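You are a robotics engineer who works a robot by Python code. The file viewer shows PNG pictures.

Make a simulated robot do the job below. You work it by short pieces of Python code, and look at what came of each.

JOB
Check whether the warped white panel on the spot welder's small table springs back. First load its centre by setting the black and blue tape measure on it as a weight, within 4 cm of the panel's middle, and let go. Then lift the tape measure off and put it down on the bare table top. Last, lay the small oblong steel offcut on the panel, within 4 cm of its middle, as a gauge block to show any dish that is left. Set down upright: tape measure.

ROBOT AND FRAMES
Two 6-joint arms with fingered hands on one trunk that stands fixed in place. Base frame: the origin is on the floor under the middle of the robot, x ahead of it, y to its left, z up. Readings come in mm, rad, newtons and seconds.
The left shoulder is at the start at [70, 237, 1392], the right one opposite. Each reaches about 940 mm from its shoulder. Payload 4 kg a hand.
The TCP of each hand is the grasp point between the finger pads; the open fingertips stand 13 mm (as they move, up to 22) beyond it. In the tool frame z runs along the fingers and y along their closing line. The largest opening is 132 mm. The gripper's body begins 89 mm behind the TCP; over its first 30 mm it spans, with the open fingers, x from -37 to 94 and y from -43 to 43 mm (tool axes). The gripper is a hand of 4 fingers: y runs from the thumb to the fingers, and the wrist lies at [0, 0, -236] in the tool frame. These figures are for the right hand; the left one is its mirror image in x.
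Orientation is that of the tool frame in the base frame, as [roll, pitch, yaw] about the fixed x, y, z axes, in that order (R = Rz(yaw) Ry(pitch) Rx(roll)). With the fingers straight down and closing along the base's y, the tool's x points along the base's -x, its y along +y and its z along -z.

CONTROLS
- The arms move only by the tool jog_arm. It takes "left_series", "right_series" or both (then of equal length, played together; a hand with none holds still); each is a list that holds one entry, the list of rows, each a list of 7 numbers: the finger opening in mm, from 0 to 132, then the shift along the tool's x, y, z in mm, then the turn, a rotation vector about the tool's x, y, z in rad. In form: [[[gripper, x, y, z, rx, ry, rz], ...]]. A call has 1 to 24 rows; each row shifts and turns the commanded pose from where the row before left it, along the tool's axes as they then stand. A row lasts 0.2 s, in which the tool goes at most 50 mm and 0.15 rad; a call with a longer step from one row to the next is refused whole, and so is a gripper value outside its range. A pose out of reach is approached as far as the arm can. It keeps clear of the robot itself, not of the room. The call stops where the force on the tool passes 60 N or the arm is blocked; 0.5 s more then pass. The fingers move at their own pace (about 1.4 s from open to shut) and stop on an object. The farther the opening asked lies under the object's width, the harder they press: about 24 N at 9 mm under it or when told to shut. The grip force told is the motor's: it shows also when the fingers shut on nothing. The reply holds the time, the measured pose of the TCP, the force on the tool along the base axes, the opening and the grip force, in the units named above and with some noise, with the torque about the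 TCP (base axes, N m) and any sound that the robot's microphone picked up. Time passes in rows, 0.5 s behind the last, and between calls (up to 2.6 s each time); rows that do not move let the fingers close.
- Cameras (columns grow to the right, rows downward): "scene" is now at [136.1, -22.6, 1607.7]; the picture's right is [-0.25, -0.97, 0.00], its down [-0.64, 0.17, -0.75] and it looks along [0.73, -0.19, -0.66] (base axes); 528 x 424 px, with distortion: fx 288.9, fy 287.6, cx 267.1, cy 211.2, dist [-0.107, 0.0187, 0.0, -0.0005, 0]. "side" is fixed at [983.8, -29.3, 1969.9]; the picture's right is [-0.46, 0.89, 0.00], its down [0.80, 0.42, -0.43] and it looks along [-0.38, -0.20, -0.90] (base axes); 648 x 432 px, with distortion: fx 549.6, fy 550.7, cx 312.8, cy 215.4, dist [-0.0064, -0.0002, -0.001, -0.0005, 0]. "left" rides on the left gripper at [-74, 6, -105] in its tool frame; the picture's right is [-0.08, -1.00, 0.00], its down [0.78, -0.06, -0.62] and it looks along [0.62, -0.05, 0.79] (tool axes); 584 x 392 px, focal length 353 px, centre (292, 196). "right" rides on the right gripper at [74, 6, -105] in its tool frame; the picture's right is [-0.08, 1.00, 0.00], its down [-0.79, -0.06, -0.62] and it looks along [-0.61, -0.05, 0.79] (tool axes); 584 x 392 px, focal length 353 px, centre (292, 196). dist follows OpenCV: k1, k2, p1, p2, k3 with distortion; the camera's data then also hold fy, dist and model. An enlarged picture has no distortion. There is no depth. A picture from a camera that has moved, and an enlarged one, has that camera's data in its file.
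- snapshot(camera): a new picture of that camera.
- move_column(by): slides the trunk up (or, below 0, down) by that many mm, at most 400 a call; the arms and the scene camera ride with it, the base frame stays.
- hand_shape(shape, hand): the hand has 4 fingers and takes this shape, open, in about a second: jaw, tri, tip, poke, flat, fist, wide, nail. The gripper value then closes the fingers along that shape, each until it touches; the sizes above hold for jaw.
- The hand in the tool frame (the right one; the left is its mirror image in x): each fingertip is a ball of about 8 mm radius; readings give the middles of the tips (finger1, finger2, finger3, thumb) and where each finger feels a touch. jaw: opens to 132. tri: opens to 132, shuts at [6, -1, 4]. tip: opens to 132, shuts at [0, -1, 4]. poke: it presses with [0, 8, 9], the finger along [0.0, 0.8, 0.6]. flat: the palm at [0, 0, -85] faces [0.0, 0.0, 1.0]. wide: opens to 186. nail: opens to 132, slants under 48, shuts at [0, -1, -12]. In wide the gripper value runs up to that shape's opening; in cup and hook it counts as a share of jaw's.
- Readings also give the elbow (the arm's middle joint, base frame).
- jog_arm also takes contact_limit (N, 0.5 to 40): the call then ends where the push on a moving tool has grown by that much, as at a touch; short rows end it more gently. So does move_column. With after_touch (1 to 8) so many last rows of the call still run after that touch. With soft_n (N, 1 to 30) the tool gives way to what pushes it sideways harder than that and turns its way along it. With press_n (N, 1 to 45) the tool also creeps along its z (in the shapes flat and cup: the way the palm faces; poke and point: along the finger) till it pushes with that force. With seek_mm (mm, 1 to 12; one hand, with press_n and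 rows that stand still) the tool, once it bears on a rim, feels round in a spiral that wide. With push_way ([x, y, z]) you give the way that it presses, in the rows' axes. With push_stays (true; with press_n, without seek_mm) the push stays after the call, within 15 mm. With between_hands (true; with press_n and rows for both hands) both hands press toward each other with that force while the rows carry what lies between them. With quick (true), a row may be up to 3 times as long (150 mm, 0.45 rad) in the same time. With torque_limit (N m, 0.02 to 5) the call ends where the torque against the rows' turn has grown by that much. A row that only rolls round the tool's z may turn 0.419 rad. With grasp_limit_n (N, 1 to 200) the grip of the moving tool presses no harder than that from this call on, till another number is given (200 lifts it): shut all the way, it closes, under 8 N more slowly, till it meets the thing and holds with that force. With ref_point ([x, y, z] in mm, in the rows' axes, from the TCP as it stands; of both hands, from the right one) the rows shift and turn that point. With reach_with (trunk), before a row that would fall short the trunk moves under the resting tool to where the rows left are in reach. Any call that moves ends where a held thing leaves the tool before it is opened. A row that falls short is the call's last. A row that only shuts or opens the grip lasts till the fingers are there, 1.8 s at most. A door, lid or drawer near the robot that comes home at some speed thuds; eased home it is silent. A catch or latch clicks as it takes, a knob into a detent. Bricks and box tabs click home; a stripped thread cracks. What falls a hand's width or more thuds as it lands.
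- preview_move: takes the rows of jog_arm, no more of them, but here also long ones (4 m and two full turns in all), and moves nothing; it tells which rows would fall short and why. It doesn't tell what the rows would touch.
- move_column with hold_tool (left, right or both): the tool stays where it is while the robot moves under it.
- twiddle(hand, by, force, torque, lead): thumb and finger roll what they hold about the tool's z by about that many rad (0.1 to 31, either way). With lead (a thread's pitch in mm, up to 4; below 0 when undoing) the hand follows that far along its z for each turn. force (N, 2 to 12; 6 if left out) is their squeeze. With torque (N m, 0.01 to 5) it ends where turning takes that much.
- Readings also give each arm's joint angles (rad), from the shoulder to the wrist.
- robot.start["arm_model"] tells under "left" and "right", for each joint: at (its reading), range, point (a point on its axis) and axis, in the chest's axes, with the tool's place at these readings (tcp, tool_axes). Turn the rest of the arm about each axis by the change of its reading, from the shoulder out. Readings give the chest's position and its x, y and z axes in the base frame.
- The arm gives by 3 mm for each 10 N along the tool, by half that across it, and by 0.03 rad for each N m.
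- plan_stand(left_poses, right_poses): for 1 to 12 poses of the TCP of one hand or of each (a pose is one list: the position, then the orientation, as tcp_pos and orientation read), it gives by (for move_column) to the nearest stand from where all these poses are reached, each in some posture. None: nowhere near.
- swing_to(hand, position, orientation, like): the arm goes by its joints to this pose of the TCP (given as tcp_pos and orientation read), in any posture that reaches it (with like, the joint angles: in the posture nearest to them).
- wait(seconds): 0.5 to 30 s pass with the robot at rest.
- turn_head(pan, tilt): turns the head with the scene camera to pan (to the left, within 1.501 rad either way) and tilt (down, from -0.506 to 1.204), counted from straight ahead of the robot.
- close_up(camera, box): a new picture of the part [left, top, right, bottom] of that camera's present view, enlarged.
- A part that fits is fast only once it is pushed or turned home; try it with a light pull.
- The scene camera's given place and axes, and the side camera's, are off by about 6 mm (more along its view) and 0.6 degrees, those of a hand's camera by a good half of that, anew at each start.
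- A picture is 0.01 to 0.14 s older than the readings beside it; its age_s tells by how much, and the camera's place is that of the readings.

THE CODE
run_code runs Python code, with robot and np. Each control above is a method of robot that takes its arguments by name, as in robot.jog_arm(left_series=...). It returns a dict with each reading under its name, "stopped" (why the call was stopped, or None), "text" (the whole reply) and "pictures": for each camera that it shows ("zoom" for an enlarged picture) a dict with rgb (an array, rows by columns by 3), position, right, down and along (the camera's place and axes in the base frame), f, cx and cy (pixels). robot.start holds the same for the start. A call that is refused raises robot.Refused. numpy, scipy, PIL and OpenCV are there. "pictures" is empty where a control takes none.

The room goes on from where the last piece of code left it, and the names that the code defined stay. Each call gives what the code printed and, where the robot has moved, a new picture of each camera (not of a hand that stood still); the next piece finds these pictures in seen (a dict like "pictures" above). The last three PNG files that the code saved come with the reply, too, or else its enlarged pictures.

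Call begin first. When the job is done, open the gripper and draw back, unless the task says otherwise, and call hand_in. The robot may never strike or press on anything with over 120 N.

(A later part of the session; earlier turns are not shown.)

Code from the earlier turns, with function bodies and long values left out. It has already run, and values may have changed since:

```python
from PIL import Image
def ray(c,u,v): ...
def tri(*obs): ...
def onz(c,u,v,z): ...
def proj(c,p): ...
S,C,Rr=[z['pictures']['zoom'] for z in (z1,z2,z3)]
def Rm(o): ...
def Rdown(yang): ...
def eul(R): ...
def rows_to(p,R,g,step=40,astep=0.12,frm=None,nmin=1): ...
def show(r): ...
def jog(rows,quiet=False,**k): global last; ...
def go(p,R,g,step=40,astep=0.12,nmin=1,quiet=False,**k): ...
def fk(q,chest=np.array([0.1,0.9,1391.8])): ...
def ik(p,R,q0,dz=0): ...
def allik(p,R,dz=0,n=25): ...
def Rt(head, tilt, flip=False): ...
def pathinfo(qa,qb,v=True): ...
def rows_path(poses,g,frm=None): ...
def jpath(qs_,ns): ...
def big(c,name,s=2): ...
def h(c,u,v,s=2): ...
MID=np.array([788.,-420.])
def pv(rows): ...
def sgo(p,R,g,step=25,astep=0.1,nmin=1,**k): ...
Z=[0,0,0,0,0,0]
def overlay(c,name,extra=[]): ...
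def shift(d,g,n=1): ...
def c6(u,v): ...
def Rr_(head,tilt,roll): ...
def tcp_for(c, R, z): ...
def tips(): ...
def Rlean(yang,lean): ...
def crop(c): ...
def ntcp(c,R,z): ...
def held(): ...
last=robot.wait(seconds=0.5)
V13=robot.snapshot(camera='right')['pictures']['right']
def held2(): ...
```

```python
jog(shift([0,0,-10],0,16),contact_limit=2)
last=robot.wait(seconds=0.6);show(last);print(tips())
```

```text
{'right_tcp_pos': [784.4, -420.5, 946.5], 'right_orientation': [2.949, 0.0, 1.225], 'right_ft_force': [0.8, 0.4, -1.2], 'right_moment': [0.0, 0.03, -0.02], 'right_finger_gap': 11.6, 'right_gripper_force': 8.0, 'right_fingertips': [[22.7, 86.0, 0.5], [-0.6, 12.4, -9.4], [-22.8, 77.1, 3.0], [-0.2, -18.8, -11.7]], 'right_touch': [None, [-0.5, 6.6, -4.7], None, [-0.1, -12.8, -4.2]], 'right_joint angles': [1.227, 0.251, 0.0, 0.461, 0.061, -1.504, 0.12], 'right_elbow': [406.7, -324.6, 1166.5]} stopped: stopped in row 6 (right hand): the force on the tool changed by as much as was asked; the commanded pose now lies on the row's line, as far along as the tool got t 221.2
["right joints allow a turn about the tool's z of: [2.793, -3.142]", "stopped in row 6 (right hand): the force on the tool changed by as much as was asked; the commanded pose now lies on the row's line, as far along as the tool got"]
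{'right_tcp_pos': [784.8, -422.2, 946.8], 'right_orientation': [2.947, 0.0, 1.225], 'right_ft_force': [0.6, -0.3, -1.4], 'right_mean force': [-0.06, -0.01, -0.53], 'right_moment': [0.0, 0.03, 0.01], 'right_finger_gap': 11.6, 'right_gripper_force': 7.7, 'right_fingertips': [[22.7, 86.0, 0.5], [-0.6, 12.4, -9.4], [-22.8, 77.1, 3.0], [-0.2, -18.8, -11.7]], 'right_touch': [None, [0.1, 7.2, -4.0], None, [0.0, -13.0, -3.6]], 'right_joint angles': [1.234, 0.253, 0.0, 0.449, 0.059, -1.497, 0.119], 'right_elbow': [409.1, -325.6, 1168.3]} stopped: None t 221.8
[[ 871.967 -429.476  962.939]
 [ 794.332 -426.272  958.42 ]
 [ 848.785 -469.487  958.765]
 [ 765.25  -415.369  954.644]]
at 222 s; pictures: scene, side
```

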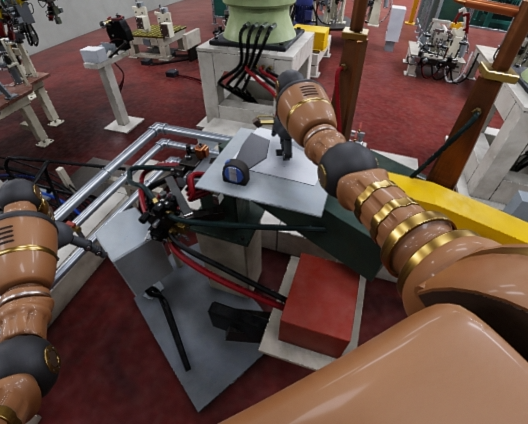

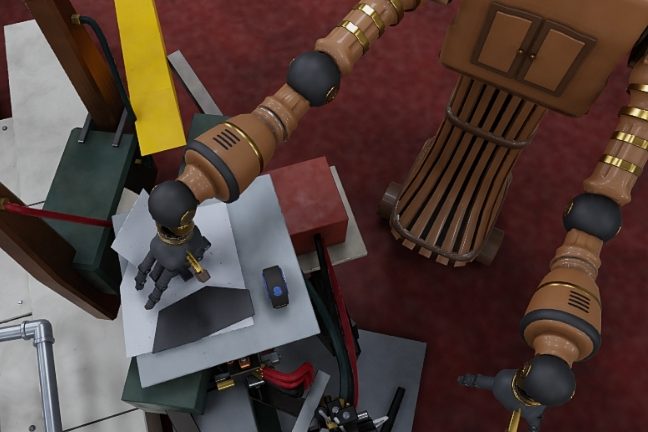

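```python
for i in range(7):
    jog(shift([0,0,-1],0,1)+[[0,*Z]]*5,quiet=True)
    f=last.get('right_mean force',last['right_ft_force']);print(last['right_tcp_pos'],f,last['right_moment'],last['right_finger_gap'],last.get('right_touch'),last['stopped'])
    if f[2]>0.0 or last['stopped']: break
```

```text
[785.7, -420.6, 946.5] [-0.07, -0.15, 0.58] [0.02, 0.03, 0.03] 11.7 [None, [-0.4, 7.2, -4.0], None, [-0.4, -13.3, -4.7]] None
at 224 s; pictures: scene, side
```

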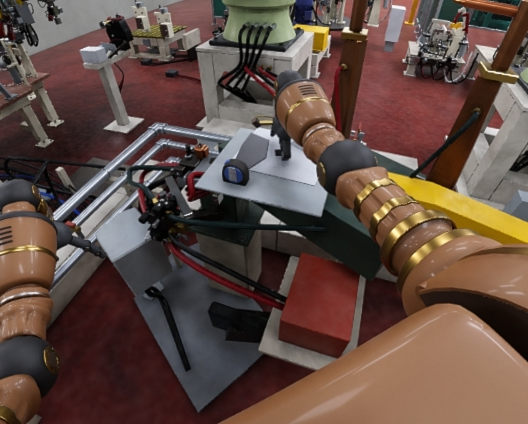

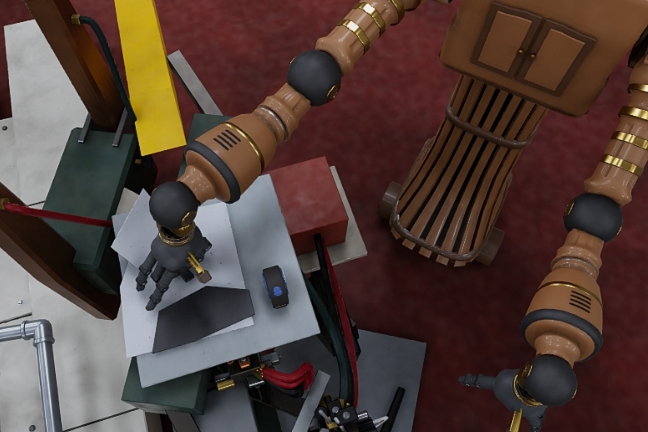

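```python
jog([[g,*Z] for g in (14,18,22,26,30,33,33,33)])
V14=robot.snapshot(camera='right')['pictures']['right'];overlay(V14,'o.png')
```

```text
{'right_tcp_pos': [784.8, -423.7, 945.1], 'right_orientation': [2.946, 0.0, 1.224], 'right_ft_force': [0.2, 0.6, 0.7], 'right_mean force': [0.13, 0.05, 0.27], 'right_moment': [-0.01, -0.02, 0.02], 'right_finger_gap': 31.6, 'right_gripper_force': 0.1, 'right_fingertips': [[23.5, 98.1, -7.8], [0.3, 24.3, -9.6], [-22.5, 103.5, -11.9], [-0.6, -26.0, -13.3]], 'right_joint angles': [1.241, 0.253, 0.0, 0.431, 0.058, -1.487, 0.115], 'right_elbow': [408.0, -326.3, 1171.1]} stopped: None t 227.2
["right joints allow a turn about the tool's z of: [2.793, -3.142]"]
at 227 s; pictures: scene, right, side, o.png
```

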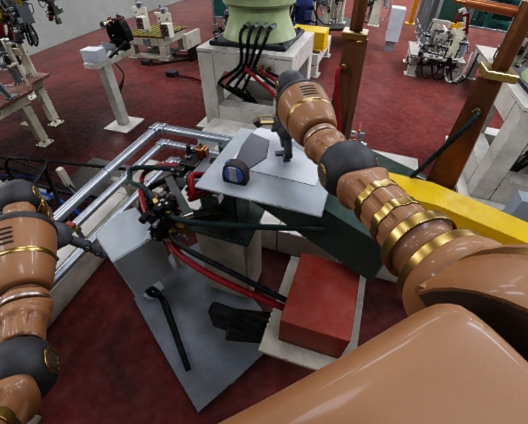

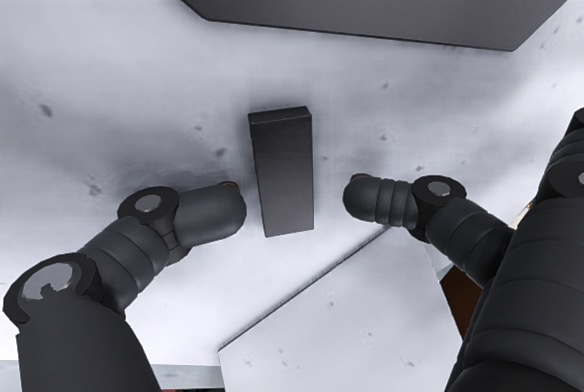

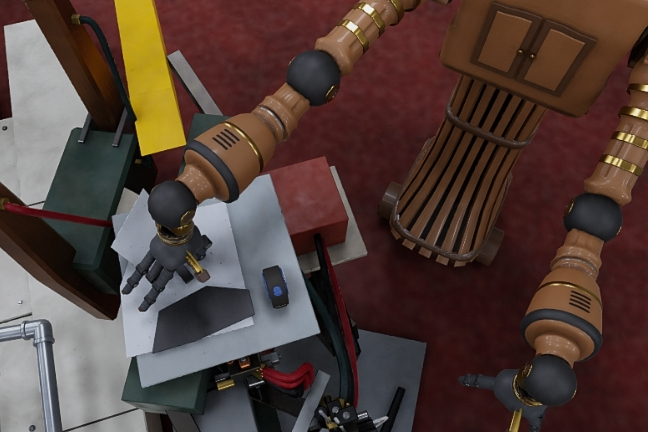

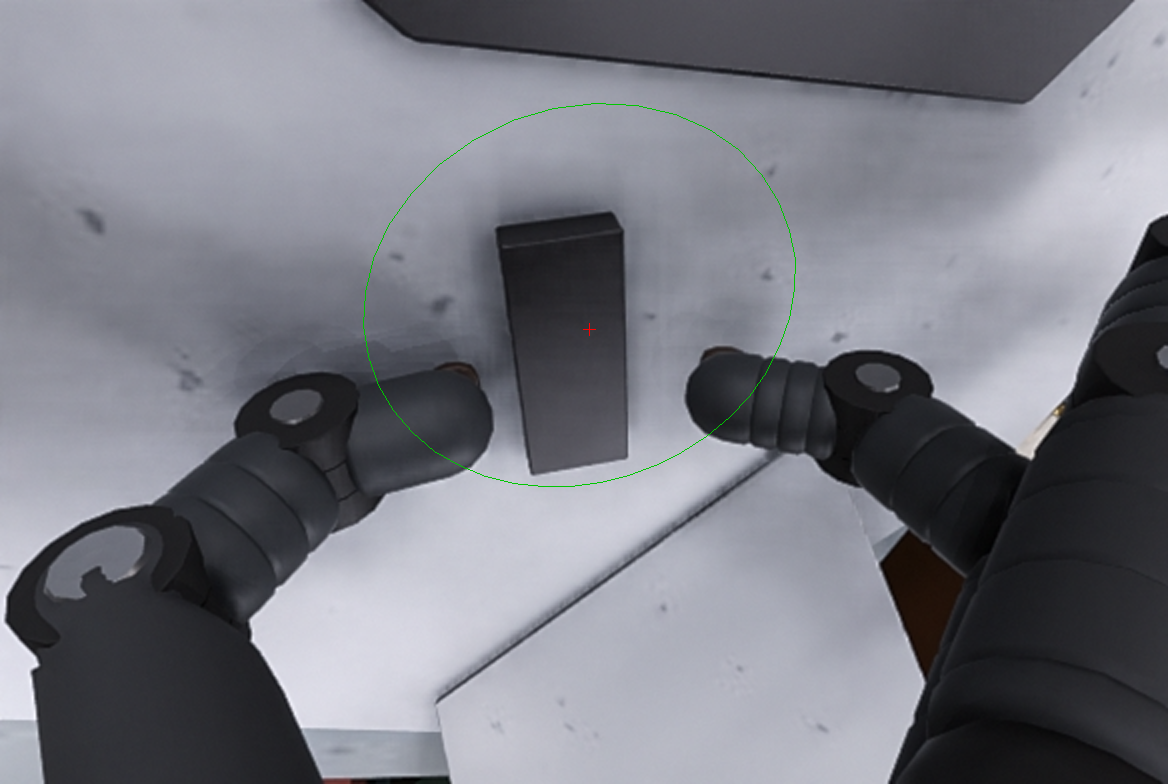

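```python
sgo([784,-422,1010],Rlean(-20,12),33,step=6,quiet=True)
last=robot.move_column(by=138);print(last['right_tcp_pos'],last['stopped'])
last=robot.hand_shape(shape='jaw',hand='right')
sgo([740,-400,1170],Rlean(-20,25),132,step=15,quiet=True)
sgo([780,-410,1190],Rt(0,45,True),132,step=15,astep=0.1,grasp_limit_n=200)
V15=robot.snapshot(camera='right')['pictures']['right'];overlay(V15,'o.png',[[784,-362.3,945.5],[821.7,-467.5,943.6],[806.7,-243,940],[969,-417.3,940]])
```

```text
every row is in reach
[786.6, -418.4, 1148.1] None
every row is in reach
every row is in reach
{'right_tcp_pos': [780.0, -410.9, 1189.2], 'right_orientation': [-3.14, -0.788, 0.001], 'right_ft_force': [-0.2, -0.2, 0.0], 'right_moment': [-0.02, -0.02, 0.05], 'right_finger_gap': 132.1, 'right_gripper_force': 0.1, 'right_fingertips': [[23.0, 76.2, 5.3], [0.2, 73.8, 5.9], [-23.2, 74.8, 5.3], [0.3, -75.5, 3.9]], 'right_joint angles': [0.766, 0.408, 0.0, 1.429, 0.415, -1.419, 1.513], 'right_elbow': [320.7, -379.5, 1176.5]} stopped: None t 238.7
["right joints allow a turn about the tool's z of: [1.396, -4.363]"]
at 239 s; pictures: scene, right, left, side, o.png
```

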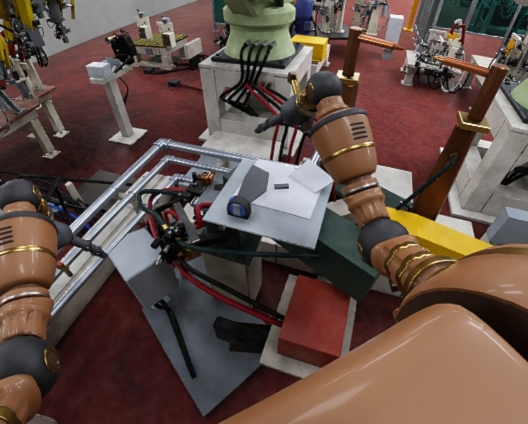

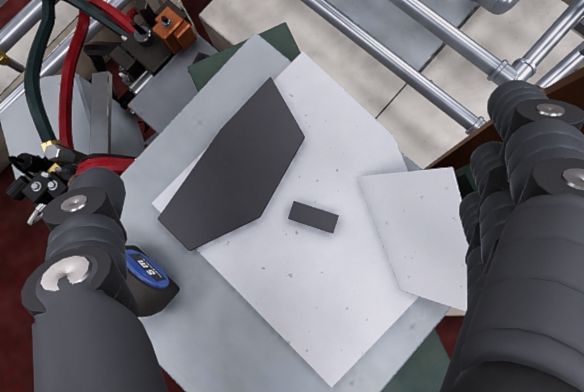

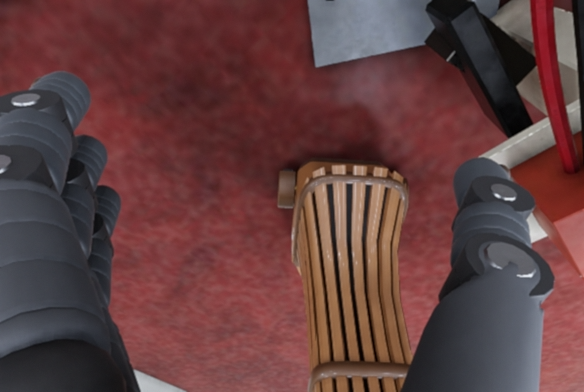

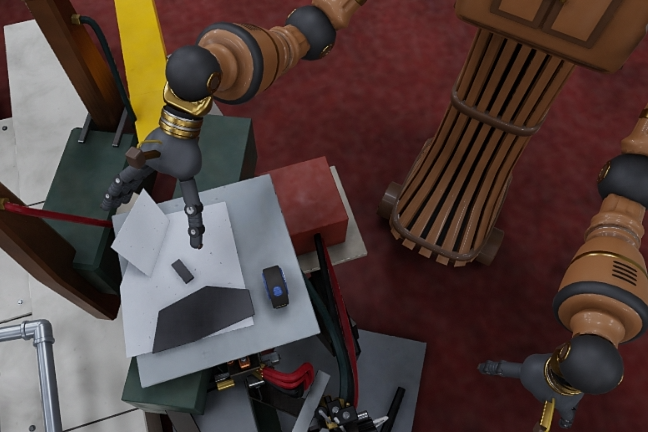

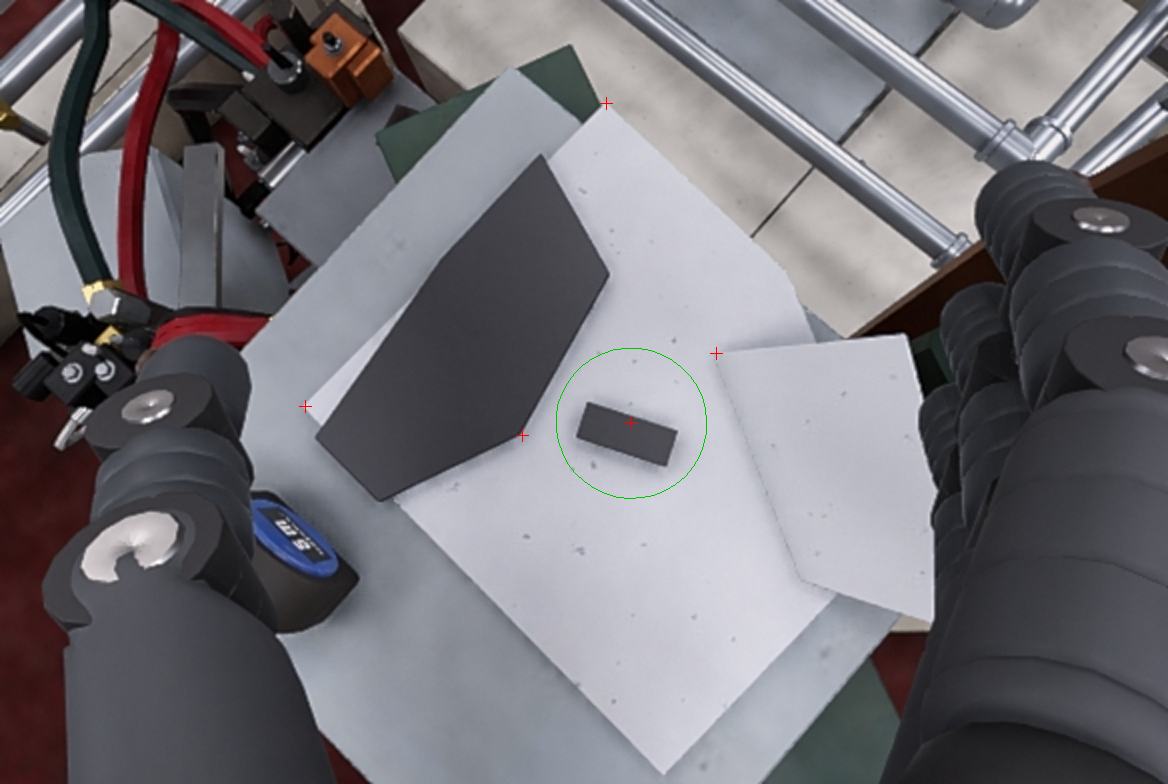

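```python
oc=np.mean([onz(*h(V15,*uv),949) for uv in [(587,402),(678,431),(667,466),(577,437)]],0);print(oc,np.linalg.norm(oc[:2]-MID))
sgo([640,-440,1240],Rt(0,50,True),132,step=20)
last=robot.wait(seconds=2)
sF=robot.close_up(camera='side',box=[90,150,350,400])['pictures']['zoom']
Image.fromarray(np.hstack([S['rgb'],sF['rgb']])).save('cmp.png')
zz=robot.close_up(camera='scene',box=[220,155,308,226])['pictures']['zoom'];big(zz,'b.png')
```

```text
[ 781.422 -417.445  949.   ] 7.057136478939671
every row is in reach
{'right_tcp_pos': [644.0, -440.6, 1237.5], 'right_orientation': [3.136, -0.871, 0.005], 'right_ft_force': [0.2, -0.7, -0.6], 'right_moment': [0.01, -0.05, 0.0], 'right_finger_gap': 132.1, 'right_gripper_force': 0.0, 'right_fingertips': [[23.0, 76.2, 5.3], [0.2, 73.8, 5.9], [-23.2, 74.8, 5.3], [0.3, -75.5, 3.9]], 'right_joint angles': [0.408, 0.911, 0.0, 1.962, 0.805, -1.367, 1.883], 'right_elbow': [185.7, -521.6, 1202.8]} stopped: None t 241.4
["right joints allow a turn about the tool's z of: [1.047, -4.887]"]
at 243 s; pictures: scene, right, side, cmp.png, b.png
```

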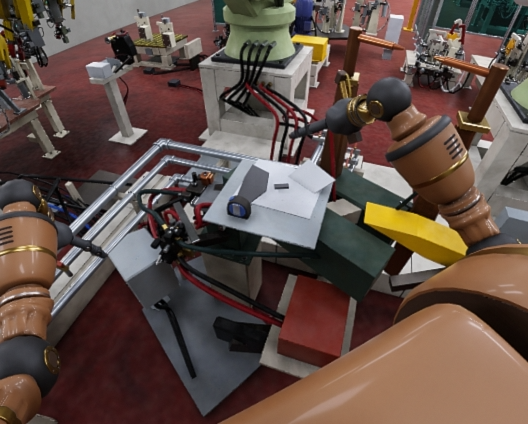

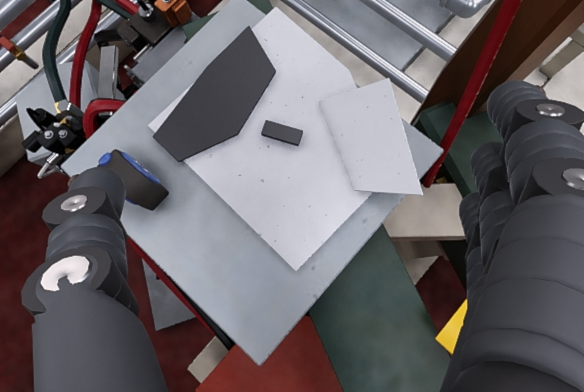

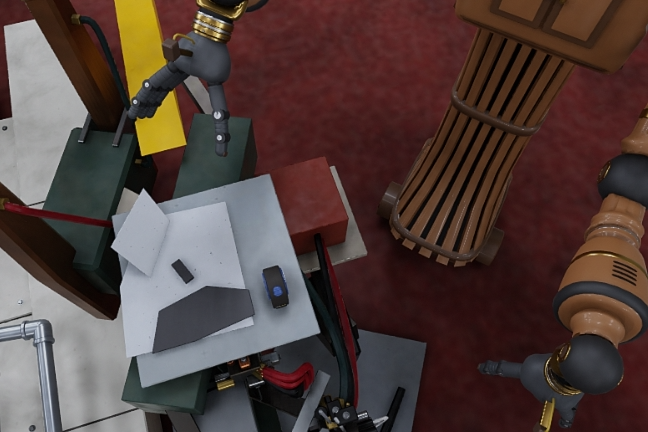

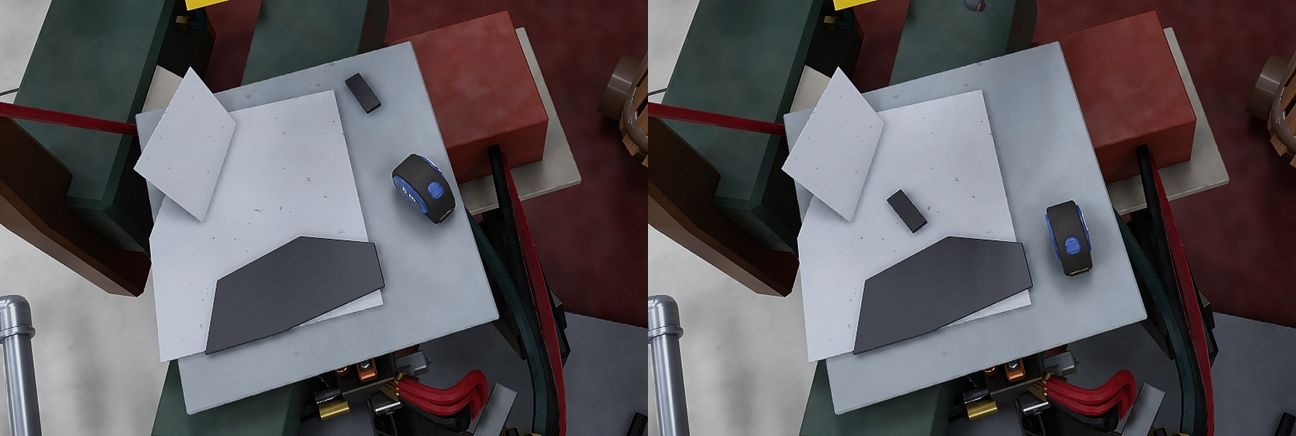

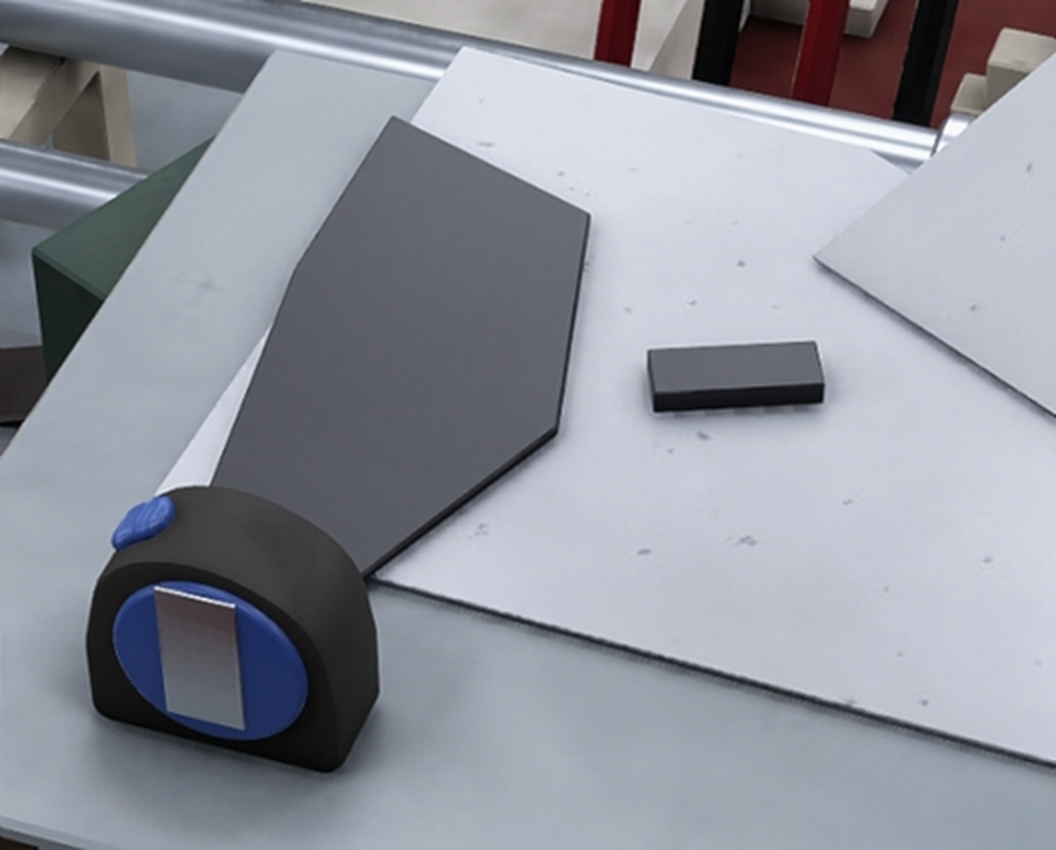

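Request:
hand_in()

```text
Handed in.
```

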